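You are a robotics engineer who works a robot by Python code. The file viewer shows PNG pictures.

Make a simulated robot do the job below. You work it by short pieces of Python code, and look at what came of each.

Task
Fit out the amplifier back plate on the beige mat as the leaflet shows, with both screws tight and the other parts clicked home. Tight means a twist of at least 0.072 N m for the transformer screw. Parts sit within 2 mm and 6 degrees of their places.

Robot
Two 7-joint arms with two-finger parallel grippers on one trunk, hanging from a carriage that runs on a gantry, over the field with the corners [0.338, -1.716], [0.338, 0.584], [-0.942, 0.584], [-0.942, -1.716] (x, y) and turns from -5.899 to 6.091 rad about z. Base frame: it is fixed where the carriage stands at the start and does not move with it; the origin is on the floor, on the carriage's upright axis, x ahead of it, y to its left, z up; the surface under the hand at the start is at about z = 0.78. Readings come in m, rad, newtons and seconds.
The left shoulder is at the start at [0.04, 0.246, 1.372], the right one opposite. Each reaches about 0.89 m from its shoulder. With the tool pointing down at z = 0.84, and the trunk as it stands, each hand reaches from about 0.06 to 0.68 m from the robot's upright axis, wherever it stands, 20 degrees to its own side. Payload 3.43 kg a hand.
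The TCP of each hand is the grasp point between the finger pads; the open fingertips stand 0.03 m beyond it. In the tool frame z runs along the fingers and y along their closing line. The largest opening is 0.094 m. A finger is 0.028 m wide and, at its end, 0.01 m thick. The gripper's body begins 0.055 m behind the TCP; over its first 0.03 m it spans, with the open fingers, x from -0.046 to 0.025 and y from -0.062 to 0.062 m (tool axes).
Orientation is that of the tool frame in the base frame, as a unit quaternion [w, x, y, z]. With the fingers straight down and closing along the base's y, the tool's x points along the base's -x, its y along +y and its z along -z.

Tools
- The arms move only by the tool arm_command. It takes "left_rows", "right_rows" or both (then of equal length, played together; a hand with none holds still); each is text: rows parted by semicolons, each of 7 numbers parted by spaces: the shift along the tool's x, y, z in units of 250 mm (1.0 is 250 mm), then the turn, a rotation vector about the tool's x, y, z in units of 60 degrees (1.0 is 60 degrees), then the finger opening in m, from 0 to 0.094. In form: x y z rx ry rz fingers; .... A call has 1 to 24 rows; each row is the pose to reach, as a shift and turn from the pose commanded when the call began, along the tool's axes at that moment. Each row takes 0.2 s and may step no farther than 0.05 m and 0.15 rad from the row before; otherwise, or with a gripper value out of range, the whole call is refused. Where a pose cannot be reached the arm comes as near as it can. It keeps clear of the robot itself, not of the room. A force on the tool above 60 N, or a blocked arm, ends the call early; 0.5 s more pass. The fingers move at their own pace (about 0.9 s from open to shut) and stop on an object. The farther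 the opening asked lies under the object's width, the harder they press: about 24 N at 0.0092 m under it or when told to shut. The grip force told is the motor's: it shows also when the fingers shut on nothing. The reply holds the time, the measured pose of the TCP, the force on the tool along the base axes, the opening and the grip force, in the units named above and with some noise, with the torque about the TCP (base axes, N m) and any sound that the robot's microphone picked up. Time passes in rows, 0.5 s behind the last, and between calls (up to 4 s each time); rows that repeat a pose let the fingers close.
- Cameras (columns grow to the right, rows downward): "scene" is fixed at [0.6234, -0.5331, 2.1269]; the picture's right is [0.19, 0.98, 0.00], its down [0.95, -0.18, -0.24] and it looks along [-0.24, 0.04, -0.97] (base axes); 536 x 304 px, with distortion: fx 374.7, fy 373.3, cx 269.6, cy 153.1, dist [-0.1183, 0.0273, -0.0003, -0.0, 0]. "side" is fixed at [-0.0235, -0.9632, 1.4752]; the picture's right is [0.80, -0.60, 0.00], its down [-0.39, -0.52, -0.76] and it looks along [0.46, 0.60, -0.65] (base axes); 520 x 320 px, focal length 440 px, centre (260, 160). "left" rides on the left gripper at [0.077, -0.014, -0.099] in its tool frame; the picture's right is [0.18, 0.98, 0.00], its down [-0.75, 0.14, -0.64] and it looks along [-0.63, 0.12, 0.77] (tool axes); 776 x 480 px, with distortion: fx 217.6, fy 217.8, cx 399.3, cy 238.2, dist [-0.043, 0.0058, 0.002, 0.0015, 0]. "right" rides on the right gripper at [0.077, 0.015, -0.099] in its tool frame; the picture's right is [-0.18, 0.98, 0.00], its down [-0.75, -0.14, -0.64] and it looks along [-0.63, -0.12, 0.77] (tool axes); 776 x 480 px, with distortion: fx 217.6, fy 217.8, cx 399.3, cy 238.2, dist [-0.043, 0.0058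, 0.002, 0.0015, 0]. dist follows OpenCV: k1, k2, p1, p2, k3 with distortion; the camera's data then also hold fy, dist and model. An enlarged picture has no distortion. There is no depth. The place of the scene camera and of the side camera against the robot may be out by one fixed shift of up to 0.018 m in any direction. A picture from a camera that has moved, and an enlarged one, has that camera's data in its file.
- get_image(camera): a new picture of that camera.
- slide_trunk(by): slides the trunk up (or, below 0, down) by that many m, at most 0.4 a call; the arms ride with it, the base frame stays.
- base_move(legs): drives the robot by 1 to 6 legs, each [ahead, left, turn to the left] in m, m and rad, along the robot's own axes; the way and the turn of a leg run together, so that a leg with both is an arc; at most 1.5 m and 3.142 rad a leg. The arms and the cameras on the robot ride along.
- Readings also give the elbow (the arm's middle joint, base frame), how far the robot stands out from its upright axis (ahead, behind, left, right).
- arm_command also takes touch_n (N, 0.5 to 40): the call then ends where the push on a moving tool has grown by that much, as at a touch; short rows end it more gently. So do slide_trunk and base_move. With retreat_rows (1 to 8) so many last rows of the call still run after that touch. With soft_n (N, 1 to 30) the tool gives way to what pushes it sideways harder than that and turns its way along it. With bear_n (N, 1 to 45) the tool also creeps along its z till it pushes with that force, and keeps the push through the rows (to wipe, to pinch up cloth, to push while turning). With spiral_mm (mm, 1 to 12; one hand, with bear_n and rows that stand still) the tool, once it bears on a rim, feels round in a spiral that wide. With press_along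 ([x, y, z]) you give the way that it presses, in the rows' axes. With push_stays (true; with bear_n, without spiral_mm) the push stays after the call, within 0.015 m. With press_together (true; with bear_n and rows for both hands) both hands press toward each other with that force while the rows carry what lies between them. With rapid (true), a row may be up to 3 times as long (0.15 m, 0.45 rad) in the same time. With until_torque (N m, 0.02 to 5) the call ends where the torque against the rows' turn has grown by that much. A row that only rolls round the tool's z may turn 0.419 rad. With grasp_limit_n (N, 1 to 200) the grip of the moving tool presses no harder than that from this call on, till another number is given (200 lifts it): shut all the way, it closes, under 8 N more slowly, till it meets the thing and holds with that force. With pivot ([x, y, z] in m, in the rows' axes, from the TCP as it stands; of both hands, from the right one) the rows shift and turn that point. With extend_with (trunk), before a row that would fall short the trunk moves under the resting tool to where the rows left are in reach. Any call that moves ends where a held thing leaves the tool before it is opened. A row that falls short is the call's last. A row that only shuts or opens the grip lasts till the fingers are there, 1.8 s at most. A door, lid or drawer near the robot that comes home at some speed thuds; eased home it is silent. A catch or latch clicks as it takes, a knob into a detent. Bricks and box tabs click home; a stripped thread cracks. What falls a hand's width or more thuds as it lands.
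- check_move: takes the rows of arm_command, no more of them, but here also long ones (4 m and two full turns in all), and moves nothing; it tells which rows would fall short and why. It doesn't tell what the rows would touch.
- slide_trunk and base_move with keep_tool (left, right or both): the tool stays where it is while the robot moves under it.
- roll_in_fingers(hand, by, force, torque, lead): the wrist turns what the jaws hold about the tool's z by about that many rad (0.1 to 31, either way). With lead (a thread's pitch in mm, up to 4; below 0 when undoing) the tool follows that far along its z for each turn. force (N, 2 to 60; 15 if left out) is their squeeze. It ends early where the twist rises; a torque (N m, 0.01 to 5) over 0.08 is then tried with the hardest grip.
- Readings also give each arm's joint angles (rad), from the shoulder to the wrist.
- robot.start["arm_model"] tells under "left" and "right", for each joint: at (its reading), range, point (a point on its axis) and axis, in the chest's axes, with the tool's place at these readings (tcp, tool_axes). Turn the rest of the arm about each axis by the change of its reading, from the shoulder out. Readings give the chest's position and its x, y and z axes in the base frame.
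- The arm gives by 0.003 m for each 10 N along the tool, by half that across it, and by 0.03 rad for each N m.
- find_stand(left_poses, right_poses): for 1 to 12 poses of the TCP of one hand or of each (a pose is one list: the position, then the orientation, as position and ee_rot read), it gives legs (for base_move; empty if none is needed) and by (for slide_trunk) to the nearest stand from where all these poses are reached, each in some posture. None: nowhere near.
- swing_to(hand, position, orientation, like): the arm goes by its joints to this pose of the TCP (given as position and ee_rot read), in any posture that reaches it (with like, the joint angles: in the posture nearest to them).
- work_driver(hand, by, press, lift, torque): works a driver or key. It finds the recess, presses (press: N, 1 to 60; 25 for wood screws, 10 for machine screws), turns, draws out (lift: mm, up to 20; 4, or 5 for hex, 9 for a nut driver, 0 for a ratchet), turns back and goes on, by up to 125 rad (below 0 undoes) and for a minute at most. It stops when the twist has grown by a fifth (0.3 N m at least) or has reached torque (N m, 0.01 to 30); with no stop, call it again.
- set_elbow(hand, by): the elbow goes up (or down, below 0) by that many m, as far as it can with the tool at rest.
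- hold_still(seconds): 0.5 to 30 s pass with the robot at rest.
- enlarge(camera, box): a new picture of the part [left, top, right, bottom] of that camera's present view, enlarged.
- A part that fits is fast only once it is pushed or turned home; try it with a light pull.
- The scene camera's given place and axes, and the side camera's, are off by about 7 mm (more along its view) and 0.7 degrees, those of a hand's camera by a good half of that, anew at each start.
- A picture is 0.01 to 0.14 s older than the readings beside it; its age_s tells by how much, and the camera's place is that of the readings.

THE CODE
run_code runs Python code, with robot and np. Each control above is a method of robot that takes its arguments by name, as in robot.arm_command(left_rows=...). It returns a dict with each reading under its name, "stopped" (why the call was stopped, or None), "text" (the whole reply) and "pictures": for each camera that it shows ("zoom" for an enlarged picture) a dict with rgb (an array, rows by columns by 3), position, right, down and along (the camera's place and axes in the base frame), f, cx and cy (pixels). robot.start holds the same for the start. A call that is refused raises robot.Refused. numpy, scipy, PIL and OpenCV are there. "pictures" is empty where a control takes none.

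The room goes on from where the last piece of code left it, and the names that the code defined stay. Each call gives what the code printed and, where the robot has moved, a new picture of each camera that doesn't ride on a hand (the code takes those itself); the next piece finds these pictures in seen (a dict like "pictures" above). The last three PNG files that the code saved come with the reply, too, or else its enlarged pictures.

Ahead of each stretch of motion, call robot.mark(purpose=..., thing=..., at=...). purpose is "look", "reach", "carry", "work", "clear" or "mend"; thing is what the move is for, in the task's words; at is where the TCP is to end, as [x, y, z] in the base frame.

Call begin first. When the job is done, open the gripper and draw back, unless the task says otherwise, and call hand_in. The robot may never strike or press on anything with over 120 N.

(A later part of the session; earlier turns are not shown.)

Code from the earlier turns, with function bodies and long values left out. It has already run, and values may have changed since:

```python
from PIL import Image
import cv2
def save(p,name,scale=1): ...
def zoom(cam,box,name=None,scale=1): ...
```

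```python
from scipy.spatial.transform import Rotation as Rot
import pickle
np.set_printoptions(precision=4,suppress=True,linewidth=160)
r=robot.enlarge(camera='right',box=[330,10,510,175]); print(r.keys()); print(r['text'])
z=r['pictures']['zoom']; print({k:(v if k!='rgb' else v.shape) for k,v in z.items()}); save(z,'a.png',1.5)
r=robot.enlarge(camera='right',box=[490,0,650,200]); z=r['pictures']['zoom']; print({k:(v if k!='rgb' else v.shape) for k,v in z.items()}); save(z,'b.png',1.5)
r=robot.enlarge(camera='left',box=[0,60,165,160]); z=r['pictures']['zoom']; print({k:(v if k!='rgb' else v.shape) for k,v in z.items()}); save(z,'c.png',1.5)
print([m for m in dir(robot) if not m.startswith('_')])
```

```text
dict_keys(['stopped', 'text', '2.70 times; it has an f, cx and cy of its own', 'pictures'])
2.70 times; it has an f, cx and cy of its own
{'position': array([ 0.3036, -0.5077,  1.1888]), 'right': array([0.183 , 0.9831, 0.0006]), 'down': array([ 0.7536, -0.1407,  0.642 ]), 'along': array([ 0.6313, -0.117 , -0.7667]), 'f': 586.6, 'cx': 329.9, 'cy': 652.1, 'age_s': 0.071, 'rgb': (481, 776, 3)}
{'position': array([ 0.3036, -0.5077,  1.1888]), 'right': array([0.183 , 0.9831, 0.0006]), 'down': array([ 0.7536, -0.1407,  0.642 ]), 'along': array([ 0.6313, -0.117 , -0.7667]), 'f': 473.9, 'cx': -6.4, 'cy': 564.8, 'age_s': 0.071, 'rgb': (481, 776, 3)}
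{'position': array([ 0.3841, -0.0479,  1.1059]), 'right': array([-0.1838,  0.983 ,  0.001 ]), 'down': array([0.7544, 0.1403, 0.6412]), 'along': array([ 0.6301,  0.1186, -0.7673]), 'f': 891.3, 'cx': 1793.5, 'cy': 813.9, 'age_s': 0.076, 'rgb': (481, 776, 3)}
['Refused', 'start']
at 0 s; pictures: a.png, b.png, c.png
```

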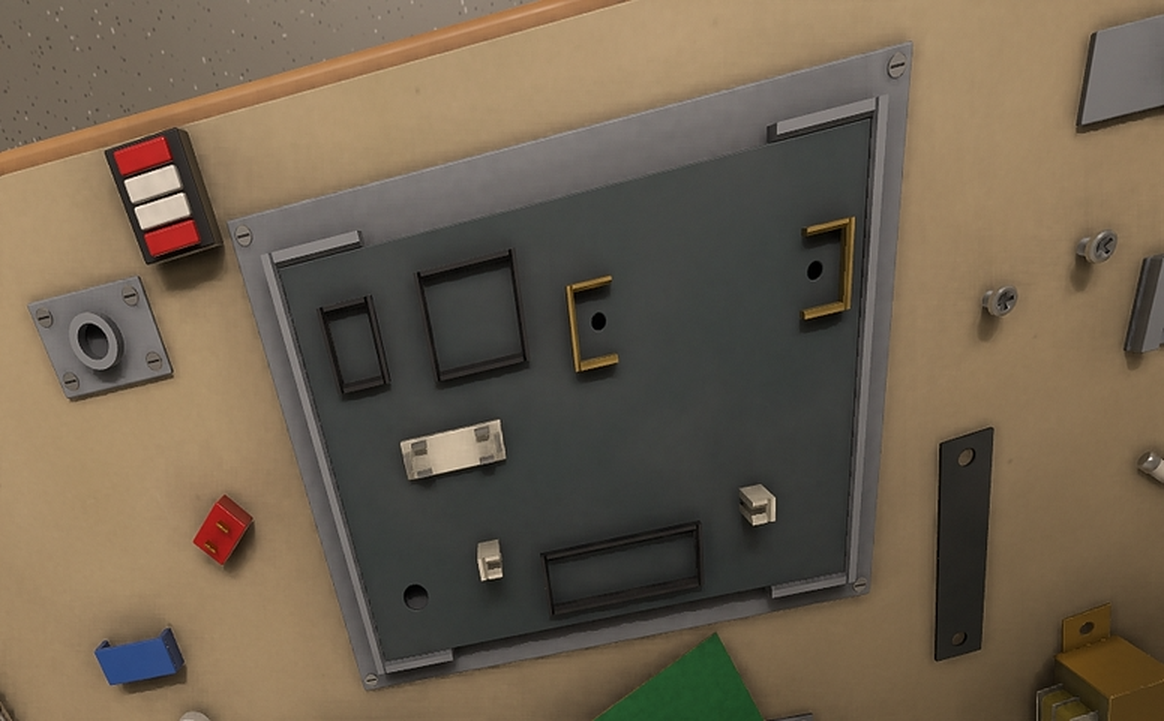

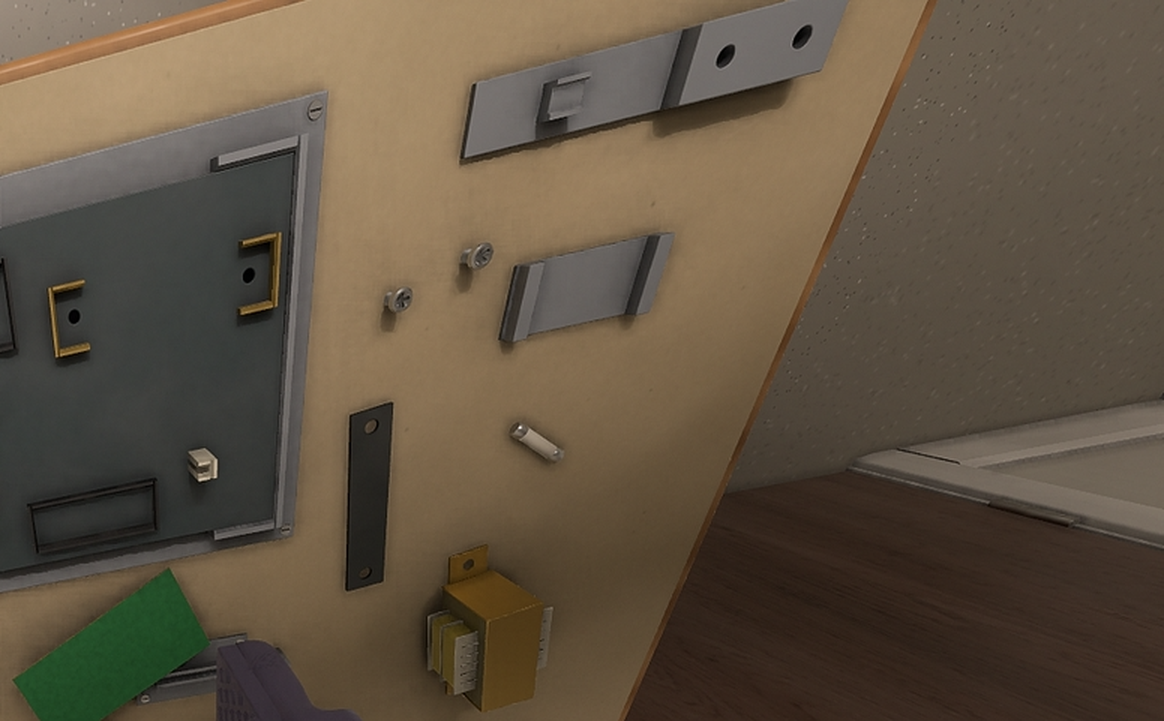

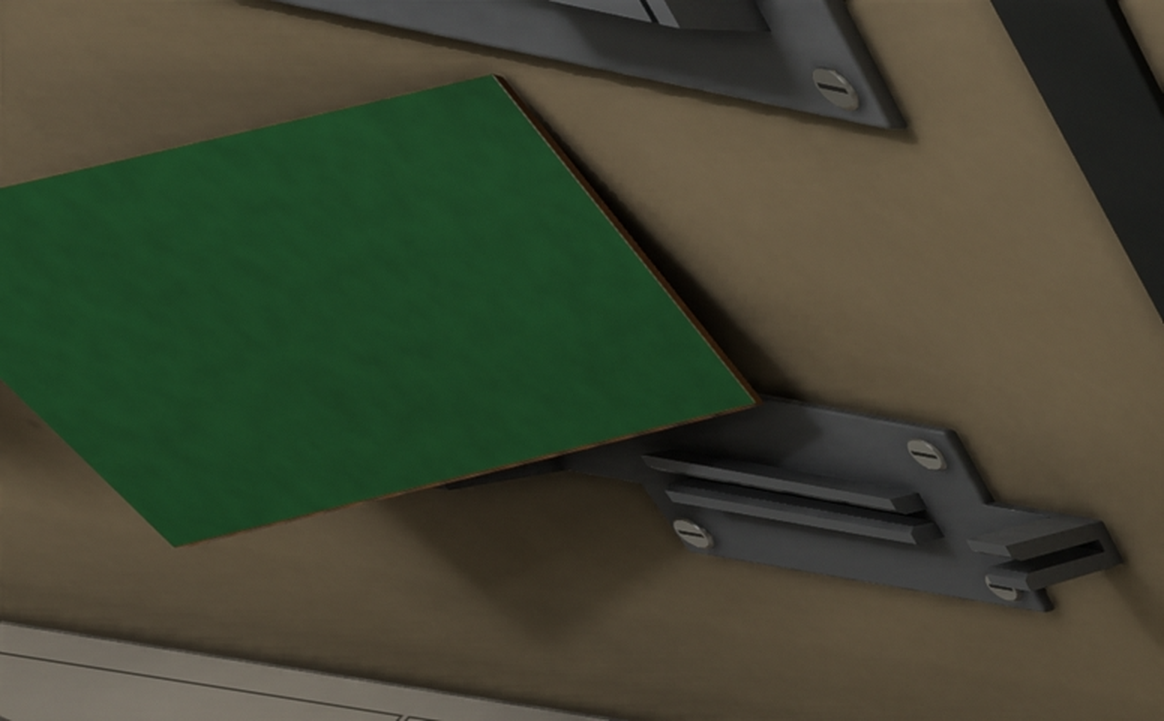

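```python
print({k:v for k,v in robot.start.items() if k not in('pictures','arm_model','text')})
INTR={'scene':dict(fx=374.7,fy=373.3,cx=269.6,cy=153.1,d=[-0.1183,0.0273,-0.0003,0,0],w=536,h=304),
'side':dict(fx=440,fy=440,cx=260,cy=160,d=[0,0,0,0,0],w=520,h=320),
'left':dict(fx=217.6,fy=217.8,cx=399.3,cy=238.2,d=[-0.043,0.0058,0.002,0.0015,0],w=776,h=480)}
INTR['right']=INTR['left']
def orth(M):
    U,S,Vt=np.linalg.svd(M); return U@Vt
def camRT(p): return orth(np.array([p['right'],p['down'],p['along']],float).T), np.array(p['position'],float)
def rawpx(cam,R,t,P):
    I=INTR[cam]; q=(np.atleast_2d(P)-t)@R
    uv,_=cv2.projectPoints(q.reshape(-1,1,3),np.zeros(3),np.zeros(3),np.array([[I['fx'],0,I['cx']],[0,I['fy'],I['cy']],[0,0,1.]]),np.array(I['d'],float))
    return uv.reshape(-1,2)
class Pic:
    def __init__(s,cam,p,R=None,t=None):
        s.cam=cam; s.rgb=np.asarray(p['rgb']).astype(np.uint8); s.f=p['f']; s.cx=p['cx']; s.cy=p['cy']
        s.R0,s.t0=camRT(p); s.R,s.t=(s.R0,s.t0) if R is None else (R,t)
    def proj(s,P):
        q=(np.atleast_2d(P)-s.t)@s.R
        return np.stack([s.f*q[:,0]/q[:,2]+s.cx, s.f*q[:,1]/q[:,2]+s.cy],1)
    def nrm(s,uv): return np.array([(uv[0]-s.cx)/s.f,(uv[1]-s.cy)/s.f])
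    def ray(s,uv):
        d=s.R@np.r_[s.nrm(uv),1]; return d/np.linalg.norm(d)
    def onz(s,uv,z):
        d=s.ray(uv); return s.t+d*(z-s.t[2])/d[2]
CUR={}
def refresh(cam):
    p=robot.get_image(camera=cam)['pictures'][cam]; R,t=camRT(p); CUR[cam]=dict(R0=R,t0=t,R=R,t=t,rgb=np.asarray(p['rgb']).astype(np.uint8)); return CUR[cam]
def shot(cam,P,mag=6):
    c=CUR[cam]; I=INTR[cam]; u,v=rawpx(cam,c['R'],c['t'],P)[0]
    w=I['w']/mag; h=I['h']/mag
    l=min(max(u-w/2,0),I['w']-w); tp=min(max(v-h/2,0),I['h']-h)
    z=robot.enlarge(camera=cam,box=[float(l),float(tp),float(l+w),float(tp+h)])['pictures']['zoom']
    return Pic(cam,z,c['R'],c['t'])
def ortho(pic,c,z,half=(0.05,0.05),res=0.0002):
    # picture: right=+y, down=+x
    xs=c[0]+np.arange(-half[0],half[0]+1e-9,res); ys=c[1]+np.arange(-half[1],half[1]+1e-9,res)
    X,Y=np.meshgrid(xs,ys,indexing='ij'); P=np.stack([X.ravel(),Y.ravel(),np.full(X.size,z)],1)
    uv=pic.proj(P).reshape(X.shape+(2,)).astype(np.float32)-PIXOFF
    return cv2.remap(pic.rgb,uv[...,0],uv[...,1],cv2.INTER_CUBIC),xs,ys
PIXOFF=0.0
def tri(rays):
    A=np.zeros((3,3)); b=np.zeros(3)
    for o,d in rays:
        M=np.eye(3)-np.outer(d,d); A+=M; b+=M@o
    P=np.linalg.solve(A,b); return P,[float(np.linalg.norm(np.cross(P-o,d))) for o,d in rays]
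for c in INTR: refresh(c)
pr=Pic('right',zoom('right',[330,10,510,175])); ps=Pic('side',zoom('side',[200,165,350,270])); pc=Pic('scene',zoom('scene',[235,140,325,205]))
obs={'F1':[(243,236),(515,635),None],'F2':[(897,65),(124,215),(715,51)],'F3':[(859,585),None,(798,454)],'F4':[(371,680),(897,388),(231,557)],'H1':[(598,321),(405,308),(482,207)],'H2':[(815,270),(276,180),(674,171)],'H3':[(415,596),(760,357),(293,447)]}
for k,o in obs.items():
    rays=[(p.t,p.ray(np.array(u)/s)) for p,u,s in zip((pr,ps,pc),o,(1.5,2,2)) if u]
    print(k,tri(rays),[p.onz(np.array(u)/s,0.785) for p,u,s in zip((pr,ps,pc),o,(1.5,2,2)) if u])
```

```text
{'stopped': None, 'time': 0.0, 'left_position': [0.4615, -0.0322, 1.0062], 'left_ee_rot': [0.001, 0.001, 1.0, 0.0], 'left_wrist_force': [-0.5, -1.0, -0.5], 'left_wrist_torque': [0.0, 0.02, 0.02], 'left_grip_width': 0.094, 'left_grip_force': 0.0, 'left_joint angles': [0.379, -0.187, -0.616, 1.583, 0.173, -2.004, 0.478], 'left_elbow': [0.1829, 0.1672, 1.0749], 'right_position': [0.3809, -0.5218, 1.0892], 'right_ee_rot': [-0.001, 0.001, 1.0, 0.001], 'right_wrist_force': [0.1, 0.1, 0.1], 'right_wrist_torque': [-0.01, -0.01, -0.01], 'right_grip_width': 0.0936, 'right_grip_force': 0.2, 'right_joint angles': [-0.485, 1.836, 0.223, 1.84, -1.244, 0.154, 1.958], 'right_elbow': [0.1131, -0.5725, 1.4442], 'trunk travel left (down, up)': [-0.605, 0.176], 'robot x, y, heading': [-0.0025, 0.0008, 0.001], 'stands out': [0.514, 0.094, 0.313, 0.645], 'chest position': [-0.0005, 0.0003, 1.3717], 'chest axes': [[1.0, 0.0, 0.0], [0.0, 1.0, 0.0], [0.0, 0.0, 1.0]]}
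F1 (array([ 0.2876, -0.5928,  0.7945]), [0.0013842181885583065, 0.0013842181885582471]) [array([ 0.2861, -0.594 ,  0.785 ]), array([ 0.2932, -0.5883,  0.785 ])]
F2 (array([ 0.2883, -0.3654,  0.7859]), [0.008251597212883658, 0.0039984697198401815, 0.007780535524562776]) [array([ 0.2847, -0.3729,  0.785 ]), array([ 0.293 , -0.3643,  0.785 ]), array([ 0.2877, -0.3575,  0.785 ])]
F3 (array([ 0.4508, -0.3611,  0.7654]), [0.004984660154309179, 0.0049846601543091194]) [array([ 0.4456, -0.3725,  0.785 ]), array([ 0.4513, -0.359 ,  0.785 ])]
F4 (array([ 0.4497, -0.5879,  0.7889]), [0.005701476628340956, 0.004586097267600178, 0.007306276514713573]) [array([ 0.4472, -0.5929,  0.785 ]), array([ 0.4563, -0.5884,  0.785 ]), array([ 0.4496, -0.5807,  0.785 ])]
H1 (array([ 0.3355, -0.4691,  0.799 ]), [0.00726570691843162, 0.003804608059939638, 0.008066444823070416]) [array([ 0.3327, -0.4742,  0.785 ]), array([ 0.3465, -0.4604,  0.785 ]), array([ 0.3327, -0.4603,  0.785 ])]
H2 (array([ 0.3354, -0.3924,  0.7967]), [0.007890096268888978, 0.004237595193197898, 0.007706642103517827]) [array([ 0.3323, -0.3963,  0.785 ]), array([ 0.3463, -0.3826,  0.785 ]), array([ 0.3326, -0.3833,  0.785 ])]
H3 (array([ 0.4145, -0.5573,  0.8007]), [0.006018509170281811, 0.005014019915026766, 0.007547191254845786]) [array([ 0.4146, -0.5637,  0.785 ]), array([ 0.429 , -0.5507,  0.785 ]), array([ 0.4123, -0.5499,  0.785 ])]
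at 0 s; pictures: 033_zoom.png, 034_zoom.png, 035_zoom.png
```

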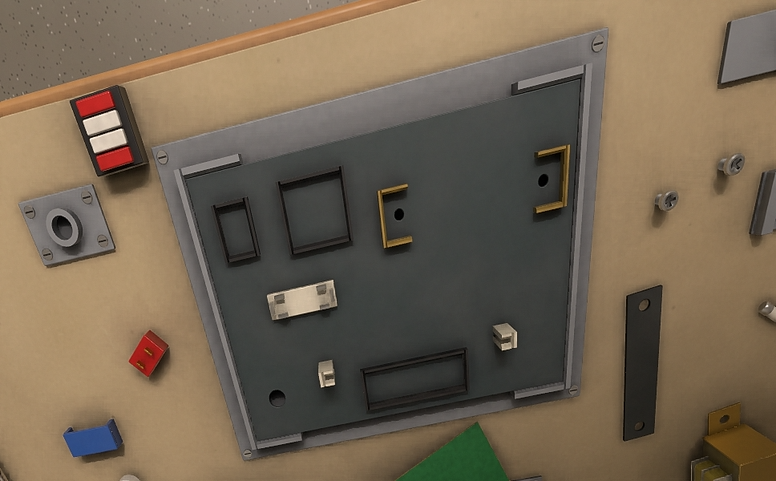

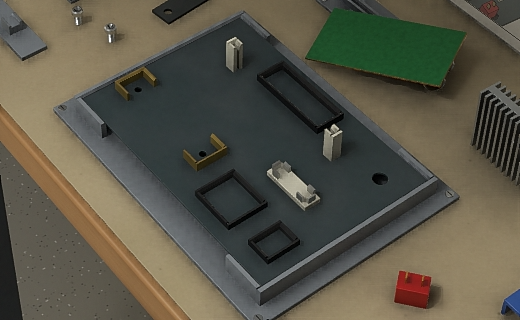

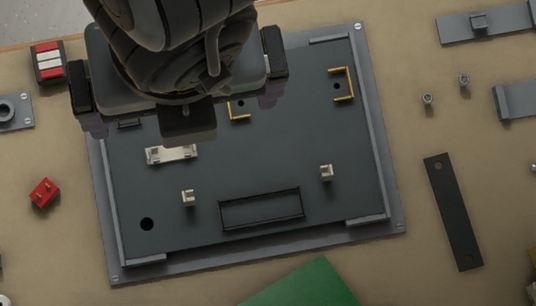

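```python
from scipy.optimize import least_squares
from scipy import ndimage as ndi
prb=Pic('right',zoom('right',[490,0,650,200])); pl=Pic('left',zoom('left',[0,60,165,160])); pc2=Pic('scene',zoom('scene',[265,170,360,225])); ps2=Pic('side',zoom('side',[280,145,367,200]))
LM={}
for k,o in obs.items(): LM[k]=pr.onz(np.array(o[0])/1.5,0.785 if k[0]=='F' else 0.794)
for k,u in dict(G1=(44,317),G2=(130,295),G3=(154,361),G4=(71,381)).items(): LM[k]=pr.onz(np.array(u)/1.5,0.785)
LM['S1']=prb.onz(np.array((725,56))/1.5,0.795); LM['S2']=prb.onz(np.array((802,37))/1.5,0.795)
LM['K1']=prb.onz(np.array((371,426))/1.5,0.783); LM['K2']=prb.onz(np.array((364,573))/1.5,0.783); LM['T1']=prb.onz(np.array((469,564))/1.5,0.783)
off=LM['F3']-pc2.onz(np.array((484,200))/2,0.785)
for k,u in dict(P1=(457,400),P2=(474,481),P3=(297,512)).items(): LM[k]=pc2.onz(np.array(u)/2,0.785)+off
for k,v in LM.items(): print(k,v)
# rough alignment by translation
CUR['scene']['t']=CUR['scene']['t0']+off
CUR['side']['t']=CUR['side']['t0']+LM['H1']-ps.onz(np.array((405,308))/2,0.794)
CUR['left']['t']=CUR['left']['t0']+LM['F3']-pl.onz(np.array((834,89))/1.5,0.785)
print(CUR['left']['t']-CUR['left']['t0'])
def inview(cam,P,m=6):
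    c=CUR[cam]; I=INTR[cam]; q=(np.array(P)-c['t'])@c['R']
    if q[2]<0.02 or np.hypot(q[0],q[1])/q[2]>2.3: return False
    u,v=rawpx(cam,c['R'],c['t'],P)[0]; return m<u<I['w']-m and m<v<I['h']-m
def montage(ims,n,labels=None):
    h=max(i.shape[0] for i in ims); w=max(i.shape[1] for i in ims); rows=(len(ims)+n-1)//n
    M=np.zeros((rows*h,n*w,3),np.uint8)
    for i,im in enumerate(ims):
        im=im.copy()
        if labels: cv2.putText(im,labels[i],(2,12),cv2.FONT_HERSHEY_SIMPLEX,0.42,(255,255,0),1)
        M[(i//n)*h:(i//n)*h+im.shape[0],(i%n)*w:(i%n)*w+im.shape[1]]=im
    return M
def sv(a,name): Image.fromarray(a).save(name)
SH={}; ims=[];lab=[]
for cam in INTR:
    for k,P in LM.items():
        if inview(cam,P):
            p=shot(cam,P); SH[cam,k]=p; ims.append(ortho(p,P,P[2],(0.008,0.008),0.000125)[0]); lab.append(cam+' '+k)
sv(montage(ims,11,lab),'a.png')
```

```text
F1 [ 0.2861 -0.594   0.785 ]
F2 [ 0.2847 -0.3729  0.785 ]
F3 [ 0.4456 -0.3725  0.785 ]
F4 [ 0.4472 -0.5929  0.785 ]
H1 [ 0.3321 -0.475   0.794 ]
H2 [ 0.3317 -0.3988  0.794 ]
H3 [ 0.4121 -0.5625  0.794 ]
G1 [ 0.2943 -0.6742  0.785 ]
G2 [ 0.2941 -0.6403  0.785 ]
G3 [ 0.3141 -0.6401  0.785 ]
G4 [ 0.3142 -0.6739  0.785 ]
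S1 [ 0.2987 -0.227   0.795 ]
S2 [ 0.2987 -0.2012  0.795 ]
K1 [ 0.4036 -0.3333  0.783 ]
K2 [ 0.4784 -0.326   0.783 ]
T1 [ 0.484  -0.2691  0.783 ]
P1 [ 0.5082 -0.395   0.785 ]
P2 [ 0.5348 -0.395   0.785 ]
P3 [ 0.5338 -0.4535  0.785 ]
[0.0011 0.0094 0.    ]
at 0 s; pictures: a.png
```

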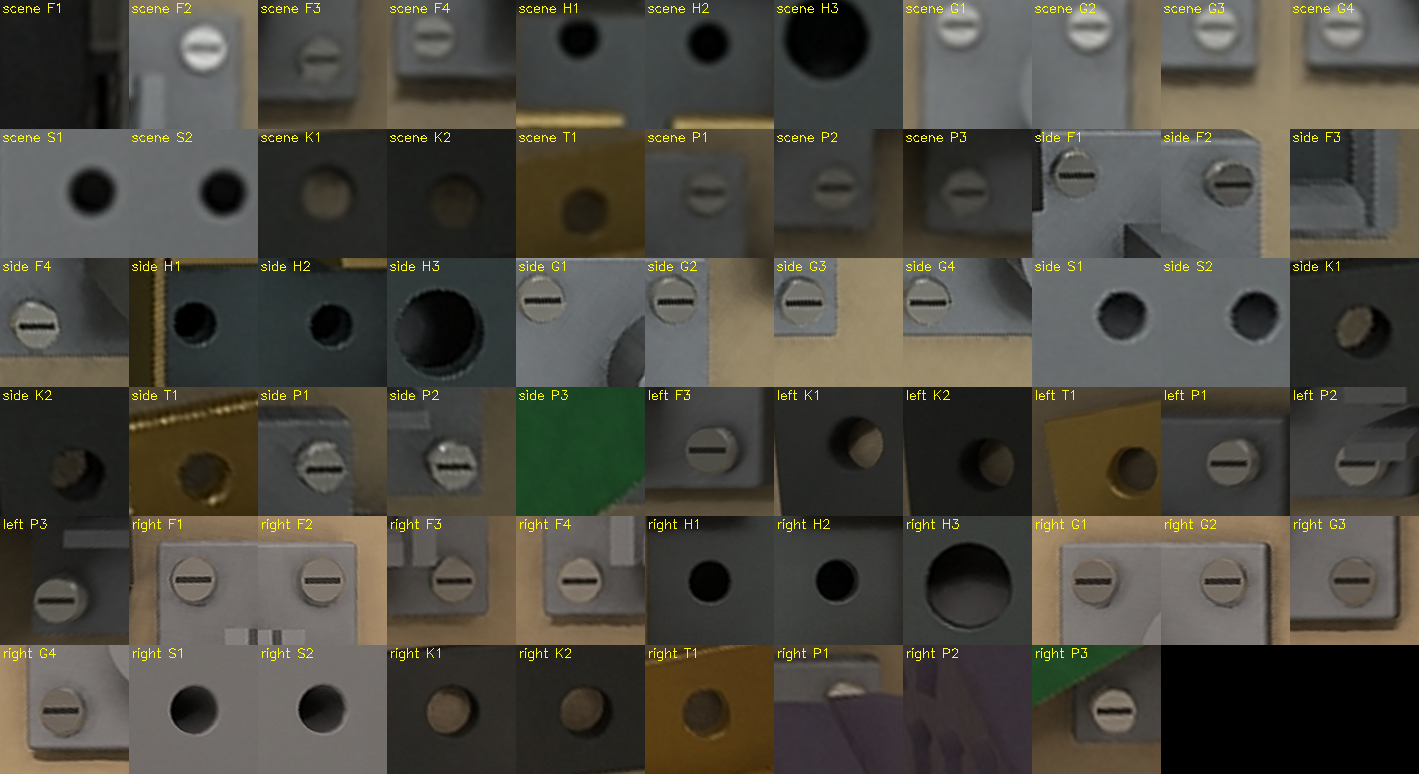

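```python
RES=0.0001
def subpk(S):
    i,j=np.unravel_index(np.nanargmax(S),S.shape); di=dj=0
    if 0<i<S.shape[0]-1: di=0.5*(S[i-1,j]-S[i+1,j])/(S[i-1,j]-2*S[i,j]+S[i+1,j])
    if 0<j<S.shape[1]-1: dj=0.5*(S[i,j-1]-S[i,j+1])/(S[i,j-1]-2*S[i,j]+S[i,j+1])
    return i+di,j+dj,S[i,j]
def gray(im): return cv2.cvtColor(im,cv2.COLOR_RGB2GRAY).astype(np.float32)
def find_slot(pic,P,half=0.008):
    im,xs,ys=ortho(pic,P,P[2],(half+0.003,half+0.003),RES); g=gray(im)
    n=27; X,Y=np.meshgrid(np.arange(-n,n+1)*RES,np.arange(-n,n+1)*RES,indexing='ij')
    T=1-((abs(X)<=0.00042)&(abs(Y)<=0.00225)).astype(np.float32); T=cv2.GaussianBlur(T,(0,0),1.5)
    M=((np.hypot(X,Y)<=0.0027)&(abs(X)<0.0015)).astype(np.float32)
    S=cv2.matchTemplate(g,T,cv2.TM_CCOEFF_NORMED,mask=M); S[~np.isfinite(S)]=0
    i,j,s=subpk(S); return np.array([xs[0]+(i+n)*RES,ys[0]+(j+n)*RES,P[2]]),s
def find_circle(pic,P,rad,half=0.008,sign=1):
    im,xs,ys=ortho(pic,P,P[2],(half+rad+0.001,)*2,RES); g=cv2.GaussianBlur(gray(im),(0,0),1.2)
    gx=cv2.Sobel(g,cv2.CV_32F,0,1)/8; gy=cv2.Sobel(g,cv2.CV_32F,1,0)/8
    m=np.hypot(gx,gy); w=1/np.sqrt(m+0.5); gx*=w; gy*=w
    n=int(rad/RES)+6; X,Y=np.meshgrid(np.arange(-n,n+1)*RES,np.arange(-n,n+1)*RES,indexing='ij'); r=np.hypot(X,Y)+1e-9
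    W=np.exp(-0.5*((r-rad)/0.00012)**2); W/=W.sum()
    S=sign*(cv2.matchTemplate(gx,(W*X/r).astype(np.float32),cv2.TM_CCORR)+cv2.matchTemplate(gy,(W*Y/r).astype(np.float32),cv2.TM_CCORR))
    i,j,s=subpk(S); return np.array([xs[0]+(i+n)*RES,ys[0]+(j+n)*RES,P[2]]),s
RAD={'H1':0.0026,'H2':0.0026,'H3':0.00535,'S1':0.003,'S2':0.003}
def find_lm(pic,k,P,half=0.008):
    return find_circle(pic,P,RAD[k],half) if k in RAD else find_slot(pic,P,half)
def markim(pic,Q,half=0.006,res=0.0001,rad=None):
    im,xs,ys=ortho(pic,Q,Q[2],(half,half),res); c=im.shape[0]//2
    cv2.drawMarker(im,(c,c),(0,255,0),cv2.MARKER_CROSS,9,1)
    if rad: cv2.circle(im,(c,c),int(round(rad/res)),(0,255,0),1)
    return im
OB0={}; ims=[];lab=[]
skip={('scene','F1'),('side','F3'),('side','P3'),('right','P1'),('right','P2'),('left','P2')}
for (cam,k),p in SH.items():
    if k[0] in 'KT' or (cam,k) in skip: continue
    Q,s=find_lm(p,k,LM[k]); OB0[cam,k]=p.nrm(p.proj(Q)[0]); ims.append(markim(p,Q,rad=RAD.get(k))); lab.append('%s %s %.2f'%(cam,k,s))
sv(montage(ims,11,lab),'a.png')
```

```text
at 0 s; pictures: a.png
```

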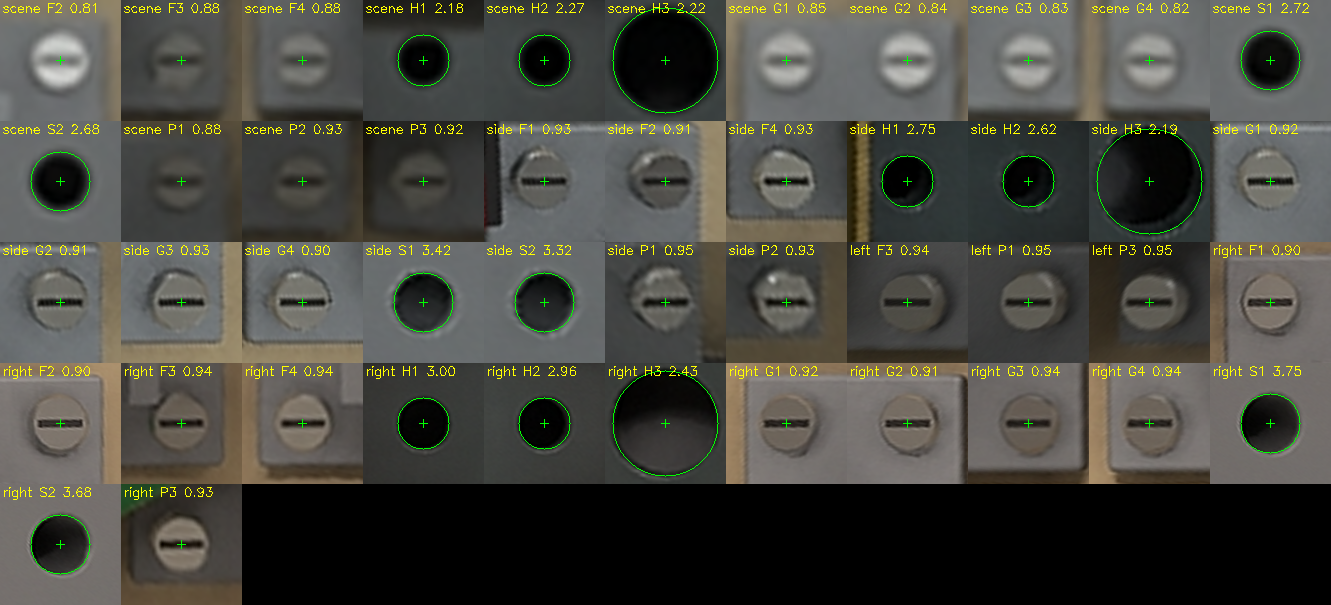

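```python
def rv(v): return Rot.from_rotvec(v).as_matrix()
def torv(R): return Rot.from_matrix(R).as_rotvec()
def q2R(q): return Rot.from_quat([q[1],q[2],q[3],q[0]]).as_matrix()
def R2q(R):
    x,y,z,w=Rot.from_matrix(R).as_quat(); return [float(w),float(x),float(y),float(z)]
RD=np.diag([-1.,1,-1])
def nominal(s):
    R=orth(np.array([[-s*0.1834,0.98304,0],[-0.7540,-s*0.1407,-0.6416],[-0.6307,-s*0.1177,0.7670]]).T); return R,np.array([0.0775,s*0.0145,-0.0993])
MN={'right':nominal(1),'left':nominal(-1)}
VIEWS=[]
for cam in INTR:
    VIEWS.append(dict(cam=cam,R0=CUR[cam]['R0'],t0=CUR[cam]['t0'],obs={k:v for (c,k),v in OB0.items() if c==cam},d=np.zeros(6)))
DEL={c:np.zeros(6) for c in INTR}
def tool_of(cam,R0,t0):
    Rm,tm=MN[cam]; Rt=R0@Rm.T; return Rt,t0-Rt@tm
def mount(cam,D=None):
    D=DEL[cam] if D is None else D; Rm,tm=MN[cam]; return Rm@rv(D[:3]),tm+Rm@D[3:]
def view_tool(v,d=None):
    d=v['d'] if d is None else d; Rt,tt=tool_of(v['cam'],v['R0'],v['t0']); return rv(d[:3])@Rt,tt+d[3:]
def view_pose(v,D=None,d=None):
    cam=v['cam']; D=DEL[cam] if D is None else D
    if cam in MN:
        Rt,tt=view_tool(v,d); Rm,tm=mount(cam,D); return Rt@Rm,tt+Rt@tm
    return v['R0']@rv(D[:3]),v['t0']+v['R0']@D[3:]
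SIGN={'scene':0.15/2248,'side':0.2/2640,'left':0.3/1305,'right':0.3/1305}
EXTRA=[]   # callables (DEL,LM)->residuals
SP,SR=0.0004,0.0012
def BA(verbose=True):
    cams=list(INTR); ks=[k for k in LM if k[0] not in 'KT']; hv=[v for v in VIEWS if v['cam'] in MN]
    x0=np.concatenate([DEL[c] for c in cams]+[LM[k] for k in ks]+[v['d'] for v in hv])
    def un(x):
        D={c:x[6*i:6*i+6] for i,c in enumerate(cams)}; o=24
        L={k:x[o+3*i:o+3*i+3] for i,k in enumerate(ks)}; o+=3*len(ks)
        d={id(v):x[o+6*i:o+6*i+6] for i,v in enumerate(hv)}; return D,L,d
    def res(x,split=False):
        D,L,d=un(x); r=[]; per=[]
        for v in VIEWS:
            R,t=view_pose(v,D[v['cam']],d.get(id(v)))
            if not v['obs']: per.append(0); continue
            q=(np.array([L[k] for k in v['obs']])-t)@R; o=np.array(list(v['obs'].values()))
            sg=np.maximum(SIGN[v['cam']],0.00005/q[:,2:3])
            e=((q[:,:2]/q[:,2:3]-o)/sg).ravel(); r.append(e); per.append(round(float(np.sqrt(np.mean(e**2))),2))
        for c in cams:
            s=(0.0045,0.0025) if c in MN else (0.008,0.008); r+= [D[c][:3]/s[0],D[c][3:]/s[1]]
        for v in hv: r+=[d[id(v)][:3]/SR,d[id(v)][3:]/SP]
        for g in ('FGP','H','S'):
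            zz=np.array([L[k][2] for k in ks if k[0] in g]); r.append((zz-zz.mean())/0.0001)
        for e in EXTRA: r.append(np.atleast_1d(e(D,L)))
        return per if split else np.concatenate(r)
    s=least_squares(res,x0,x_scale=0.001,loss='soft_l1',f_scale=2.0)
    D,L,d=un(s.x); DEL.update({c:D[c].copy() for c in cams}); LM.update({k:L[k].copy() for k in ks})
    for v in hv: v['d']=d[id(v)].copy()
    C=np.sqrt(np.diag(np.linalg.inv(s.jac.T@s.jac))); Ds,Ls,_=un(C)
    if verbose:
        print('rms',res(s.x,True))
        for c in cams: print(c,D[c]*1000,'+-',np.round(Ds[c]*1000,1))
        for k in ks: print(k,L[k],np.round(Ls[k]*1000,2))
BA()
for v in VIEWS: CUR[v['cam']]['R'],CUR[v['cam']]['t']=view_pose(v)
```

```text
rms [0.58, 0.8, 0.29, 0.63]
scene [  1.6618 -11.9115  -6.9435   2.362    2.1328   3.3032] +- [2.6 1.8 2.8 2.9 4.  5.3]
side [-0.102   0.2645 -3.0013 -3.252   5.3218  2.7742] +- [0.7 2.3 2.  2.9 2.6 4.1]
left [-6.8042  4.835   1.2762 -0.459  -0.7446  3.1359] +- [4.3 3.1 3.2 2.2 2.  2.6]
right [-4.6126 -0.6418  3.2909 -0.2461  1.4718 -4.3294] +- [1.6 2.2 2.5 2.  1.9 2.4]
F1 [ 0.2861 -0.5935  0.7889] [2.22 2.24 3.3 ]
F2 [ 0.2854 -0.3722  0.7887] [2.12 1.86 3.3 ]
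F3 [ 0.4469 -0.3717  0.7887] [2.28 1.85 3.3 ]
F4 [ 0.4477 -0.5932  0.7891] [2.36 2.24 3.3 ]
H1 [ 0.3326 -0.4747  0.7996] [2.15 1.94 3.26]
H2 [ 0.3323 -0.399   0.7996] [2.13 1.85 3.26]
H3 [ 0.4127 -0.5622  0.7997] [2.28 2.14 3.26]
G1 [ 0.2942 -0.6744  0.7885] [2.3 2.5 3.3]
G2 [ 0.2941 -0.6405  0.7885] [2.26 2.38 3.3 ]
G3 [ 0.3141 -0.6404  0.7885] [2.26 2.38 3.3 ]
G4 [ 0.3142 -0.6744  0.7885] [2.3 2.5 3.3]
S1 [ 0.2999 -0.2248  0.7972] [2.16 1.97 3.27]
S2 [ 0.2998 -0.1989  0.7972] [2.17 2.02 3.27]
P1 [ 0.5098 -0.3935  0.7883] [2.41 1.88 3.28]
P2 [ 0.5356 -0.3936  0.7886] [2.49 1.9  3.3 ]
P3 [ 0.5358 -0.4513  0.7886] [2.5  1.96 3.31]
at 0 s; pictures: none, as the robot has not moved
```

```python
z1=zoom('side',[230,0,370,135],'a.png',2)
z2=zoom('right',[230,160,590,330],'b.png',1.5)
z3=zoom('side',[140,0,240,60],'c.png',2)
```

```text
at 0 s; pictures: a.png, b.png, c.png
```

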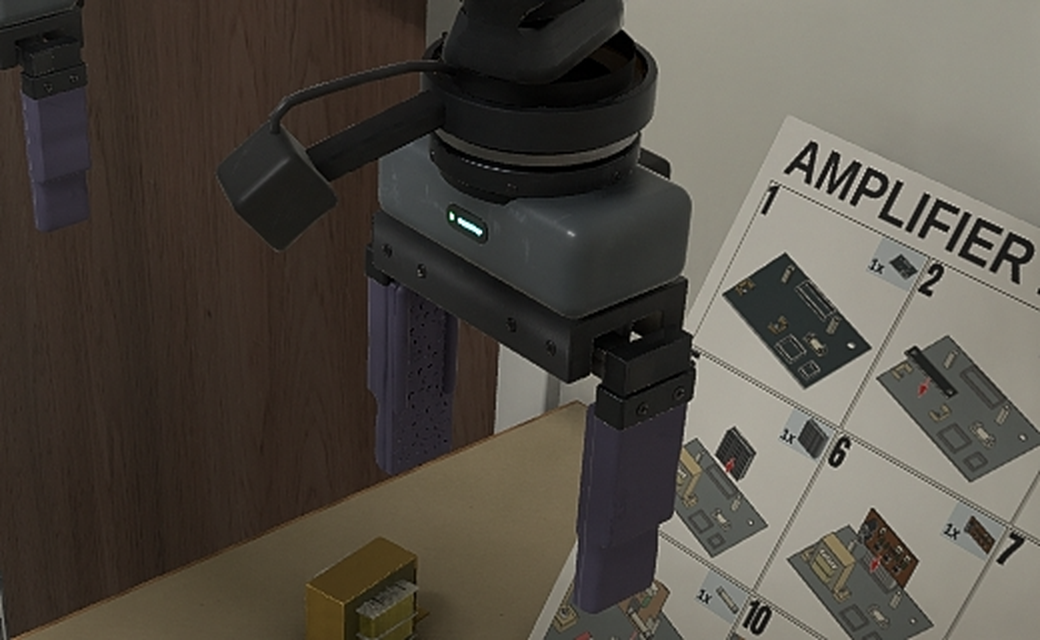

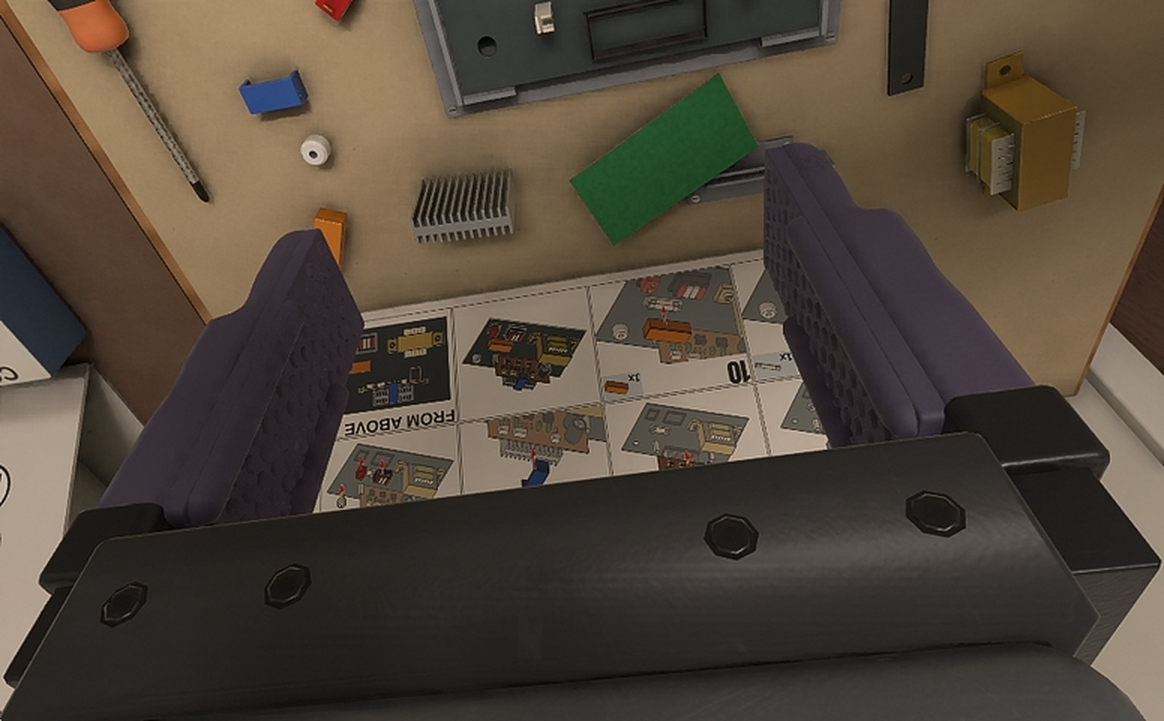

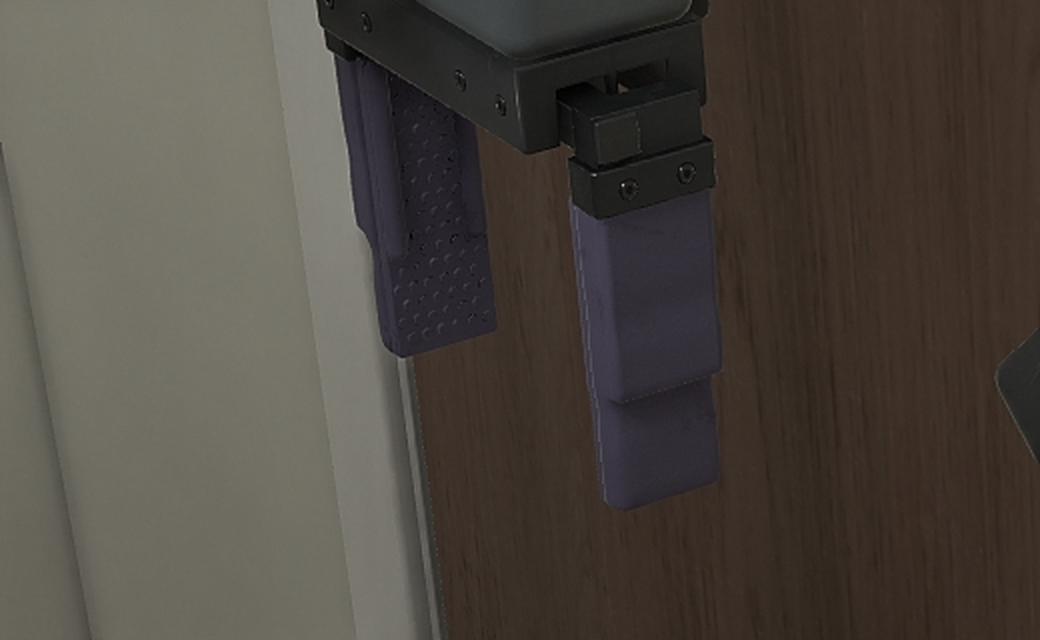

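```python
for v in VIEWS: CUR[v['cam']]['view']=v
_shot=shot
ALLP=[]
def shot(cam,P,mag=6):
    p=_shot(cam,np.array(P,float),mag); p.view=CUR[cam].get('view'); ALLP.append(p); return p
def sync():
    for p in ALLP:
        if p.view is not None: p.R,p.t=view_pose(p.view)
    for c in CUR:
        if CUR[c].get('view') is not None: CUR[c]['R'],CUR[c]['t']=view_pose(CUR[c]['view'])
def grid(im,xs,ys,step=0.01,lab=2):
    im=im.copy(); res=xs[1]-xs[0]
    for x in np.arange(np.ceil(xs[0]/step),xs[-1]/step):
        i=int(round((x*step-xs[0])/res)); cv2.line(im,(0,i),(8,i),(255,255,0),1)
        if int(x)%lab==0: cv2.putText(im,'%.0f'%(x*step*1000),(9,i+4),cv2.FONT_HERSHEY_SIMPLEX,0.38,(255,255,0),1)
        for y in np.arange(np.ceil(ys[0]/step),ys[-1]/step):
            j=int(round((y*step-ys[0])/res)); cv2.circle(im,(j,i),1,(0,255,255),-1)
    for y in np.arange(np.ceil(ys[0]/step),ys[-1]/step):
        j=int(round((y*step-ys[0])/res)); cv2.line(im,(j,0),(j,8),(255,255,0),1)
        if int(y)%lab==0: cv2.putText(im,'%.0f'%(y*step*1000),(j-16,20),cv2.FONT_HERSHEY_SIMPLEX,0.38,(255,255,0),1)
    return im
p=shot('scene',[0.47,-0.48,0.79],2.2)
sv(grid(*ortho(p,[0.50,-0.47],0.785,(0.27,0.36),0.0005),step=0.02),'a.png')
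```

```text
at 0 s; pictures: a.png
```

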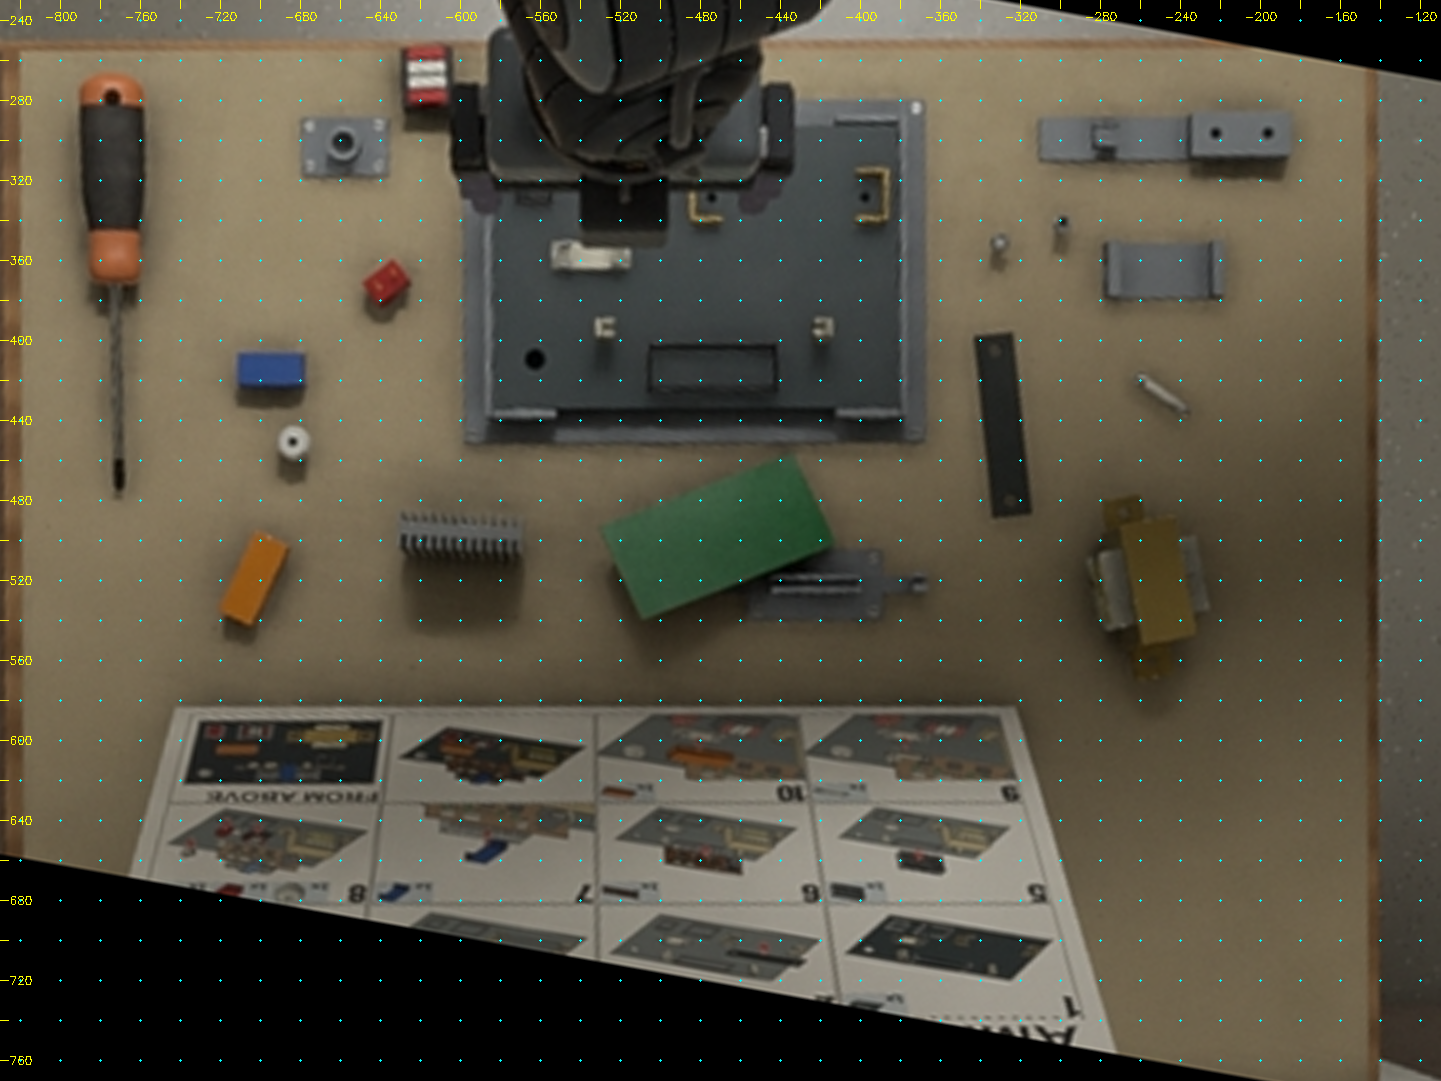

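```python
ROUGH=dict(strip=[0.443,-0.329,0.787],trafo=[0.523,-0.258,0.805],scr1=[0.355,-0.333,0.795],scr2=[0.346,-0.302,0.795],fuse=[0.428,-0.250,0.788],pcb=[0.5,-0.472,0.80],sink=[0.502,-0.598,0.805],
 clip=[0.417,-0.693,0.79],grom=[0.453,-0.682,0.79],sw=[0.374,-0.636,0.79],term=[0.272,-0.616,0.795],cover=[0.52,-0.702,0.79],drvh=[0.322,-0.772,0.80],drvt=[0.43,-0.77,0.795],
 br1=[0.333,-0.475,0.8],br2=[0.333,-0.399,0.8],hsock=[0.417,-0.474,0.8],post1=[0.398,-0.527,0.81],post2=[0.398,-0.422,0.81],fh=[0.362,-0.535,0.8],tsock=[0.325,-0.52,0.8],ssock=[0.325,-0.563,0.8],gh=[0.413,-0.562,0.8])
S0={}
for k,P in ROUGH.items():
    for cam in INTR:
        if inview(cam,P): S0[k,cam]=shot(cam,P)
# leaflet plane
pa=shot('side',[0.62,-0.68,0.82],6); pb=shot('right',[0.605,-0.64,0.82],5); pd=shot('scene',[0.61,-0.68,0.82],6)
def up(p,s=2): return cv2.resize(p.rgb,None,fx=s,fy=s,interpolation=cv2.INTER_CUBIC)
def bright(im,g=0.7): return (255*(im/255.)**g).astype(np.uint8)
sv(bright(up(pa)),'a.png'); sv(bright(up(pb,1.5)),'b.png'); sv(bright(up(pd)),'c.png')
```

```text
at 0 s; pictures: a.png, b.png, c.png
```

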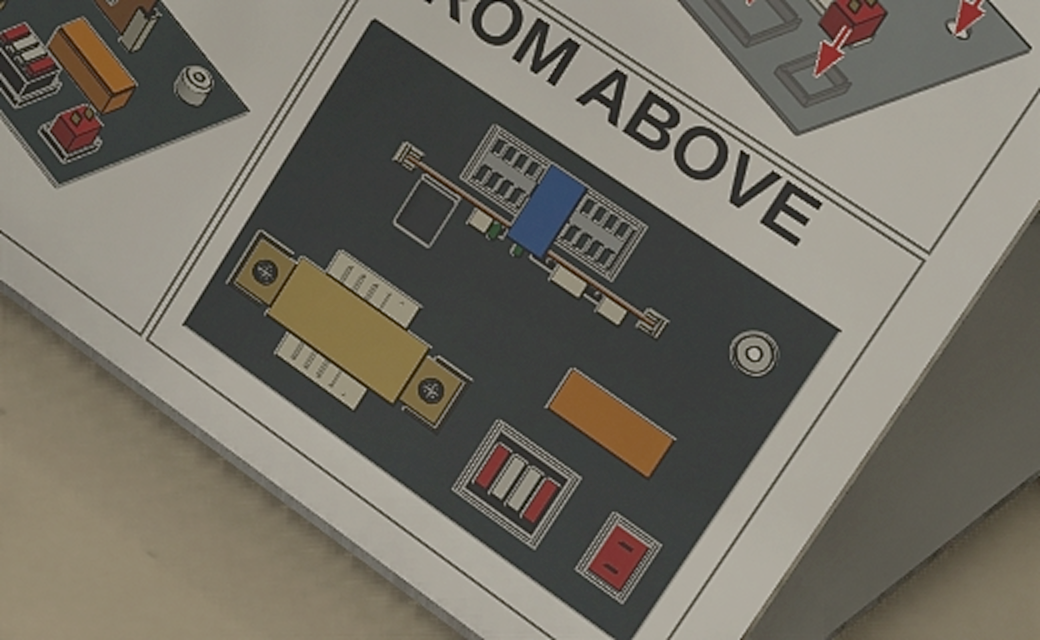

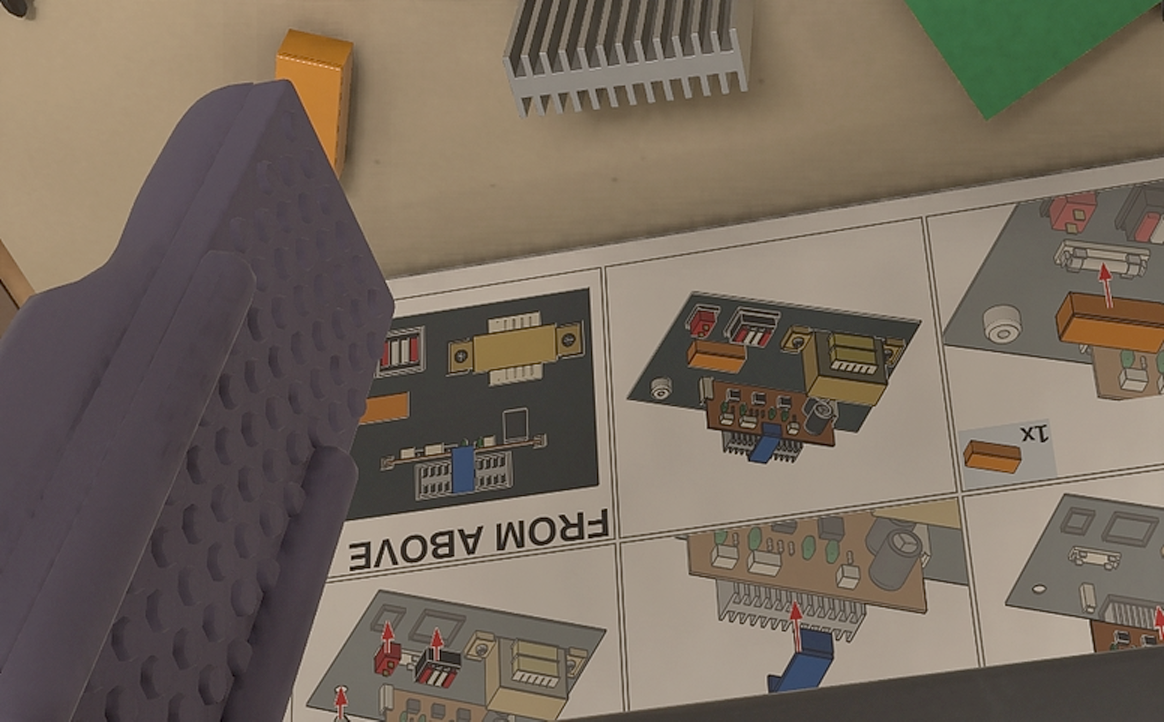

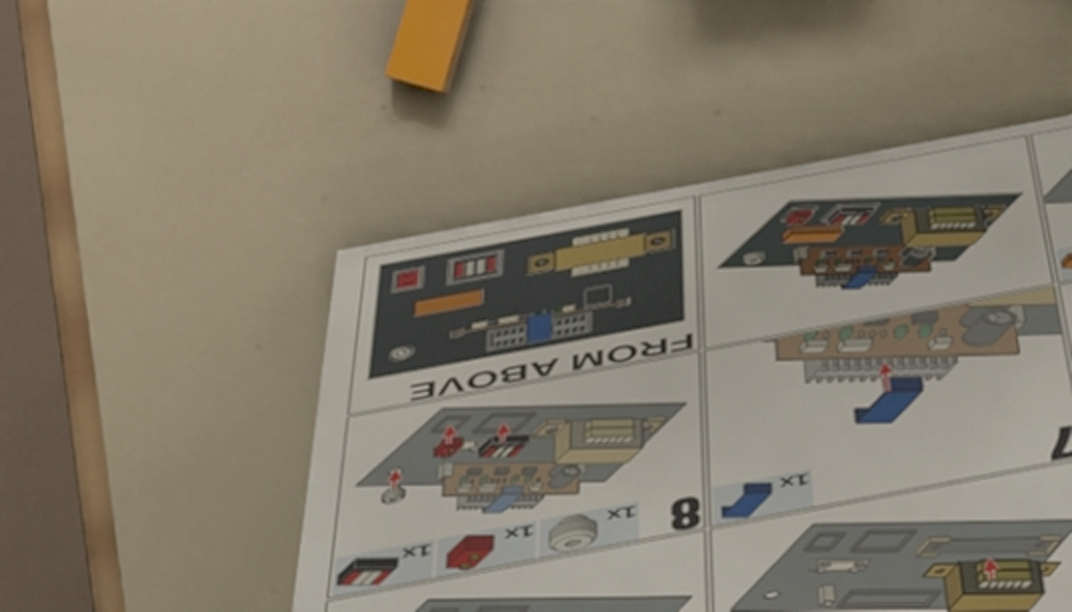

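```python
p=shot('right',[0.366,-0.483,0.8],2.9)
zp=LM['H1'][2]
sv(grid(*ortho(p,[0.366,-0.483],zp,(0.085,0.115),0.00016)),'a.png')
im=np.array(Image.open('a.png')); sv(bright(im,0.6),'a.png')
z3=zoom('side',[390,175,477,238]); q=Pic('side',z3)
src=np.float32([[366,57],[763,320],[583,588],[206,313]])/2
# leaflet corners: TL=(+x,+y), TR=(+x,-y), BR=(-x,-y), BL=(-x,+y)
res=0.00016; xs=0.366+np.arange(-0.085,0.085,res); ys=-0.483+np.arange(-0.115,0.115,res)
pcn=(LM['F1']+LM['F2']+LM['F3']+LM['F4'])/4; print(pcn)
dst=np.float32([[(pcn[1]+sy*0.1-ys[0])/res,(pcn[0]+sx*0.07-xs[0])/res] for sx,sy in((1,1),(1,-1),(-1,-1),(-1,1))])
Hm=cv2.getPerspectiveTransform(src,dst)
sv(bright(grid(cv2.warpPerspective(q.rgb,Hm,(len(ys),len(xs)),flags=cv2.INTER_CUBIC),xs,ys),0.6),'b.png')
```

```text
[ 0.3665 -0.4826  0.7889]
at 0 s; pictures: a.png, b.png
```

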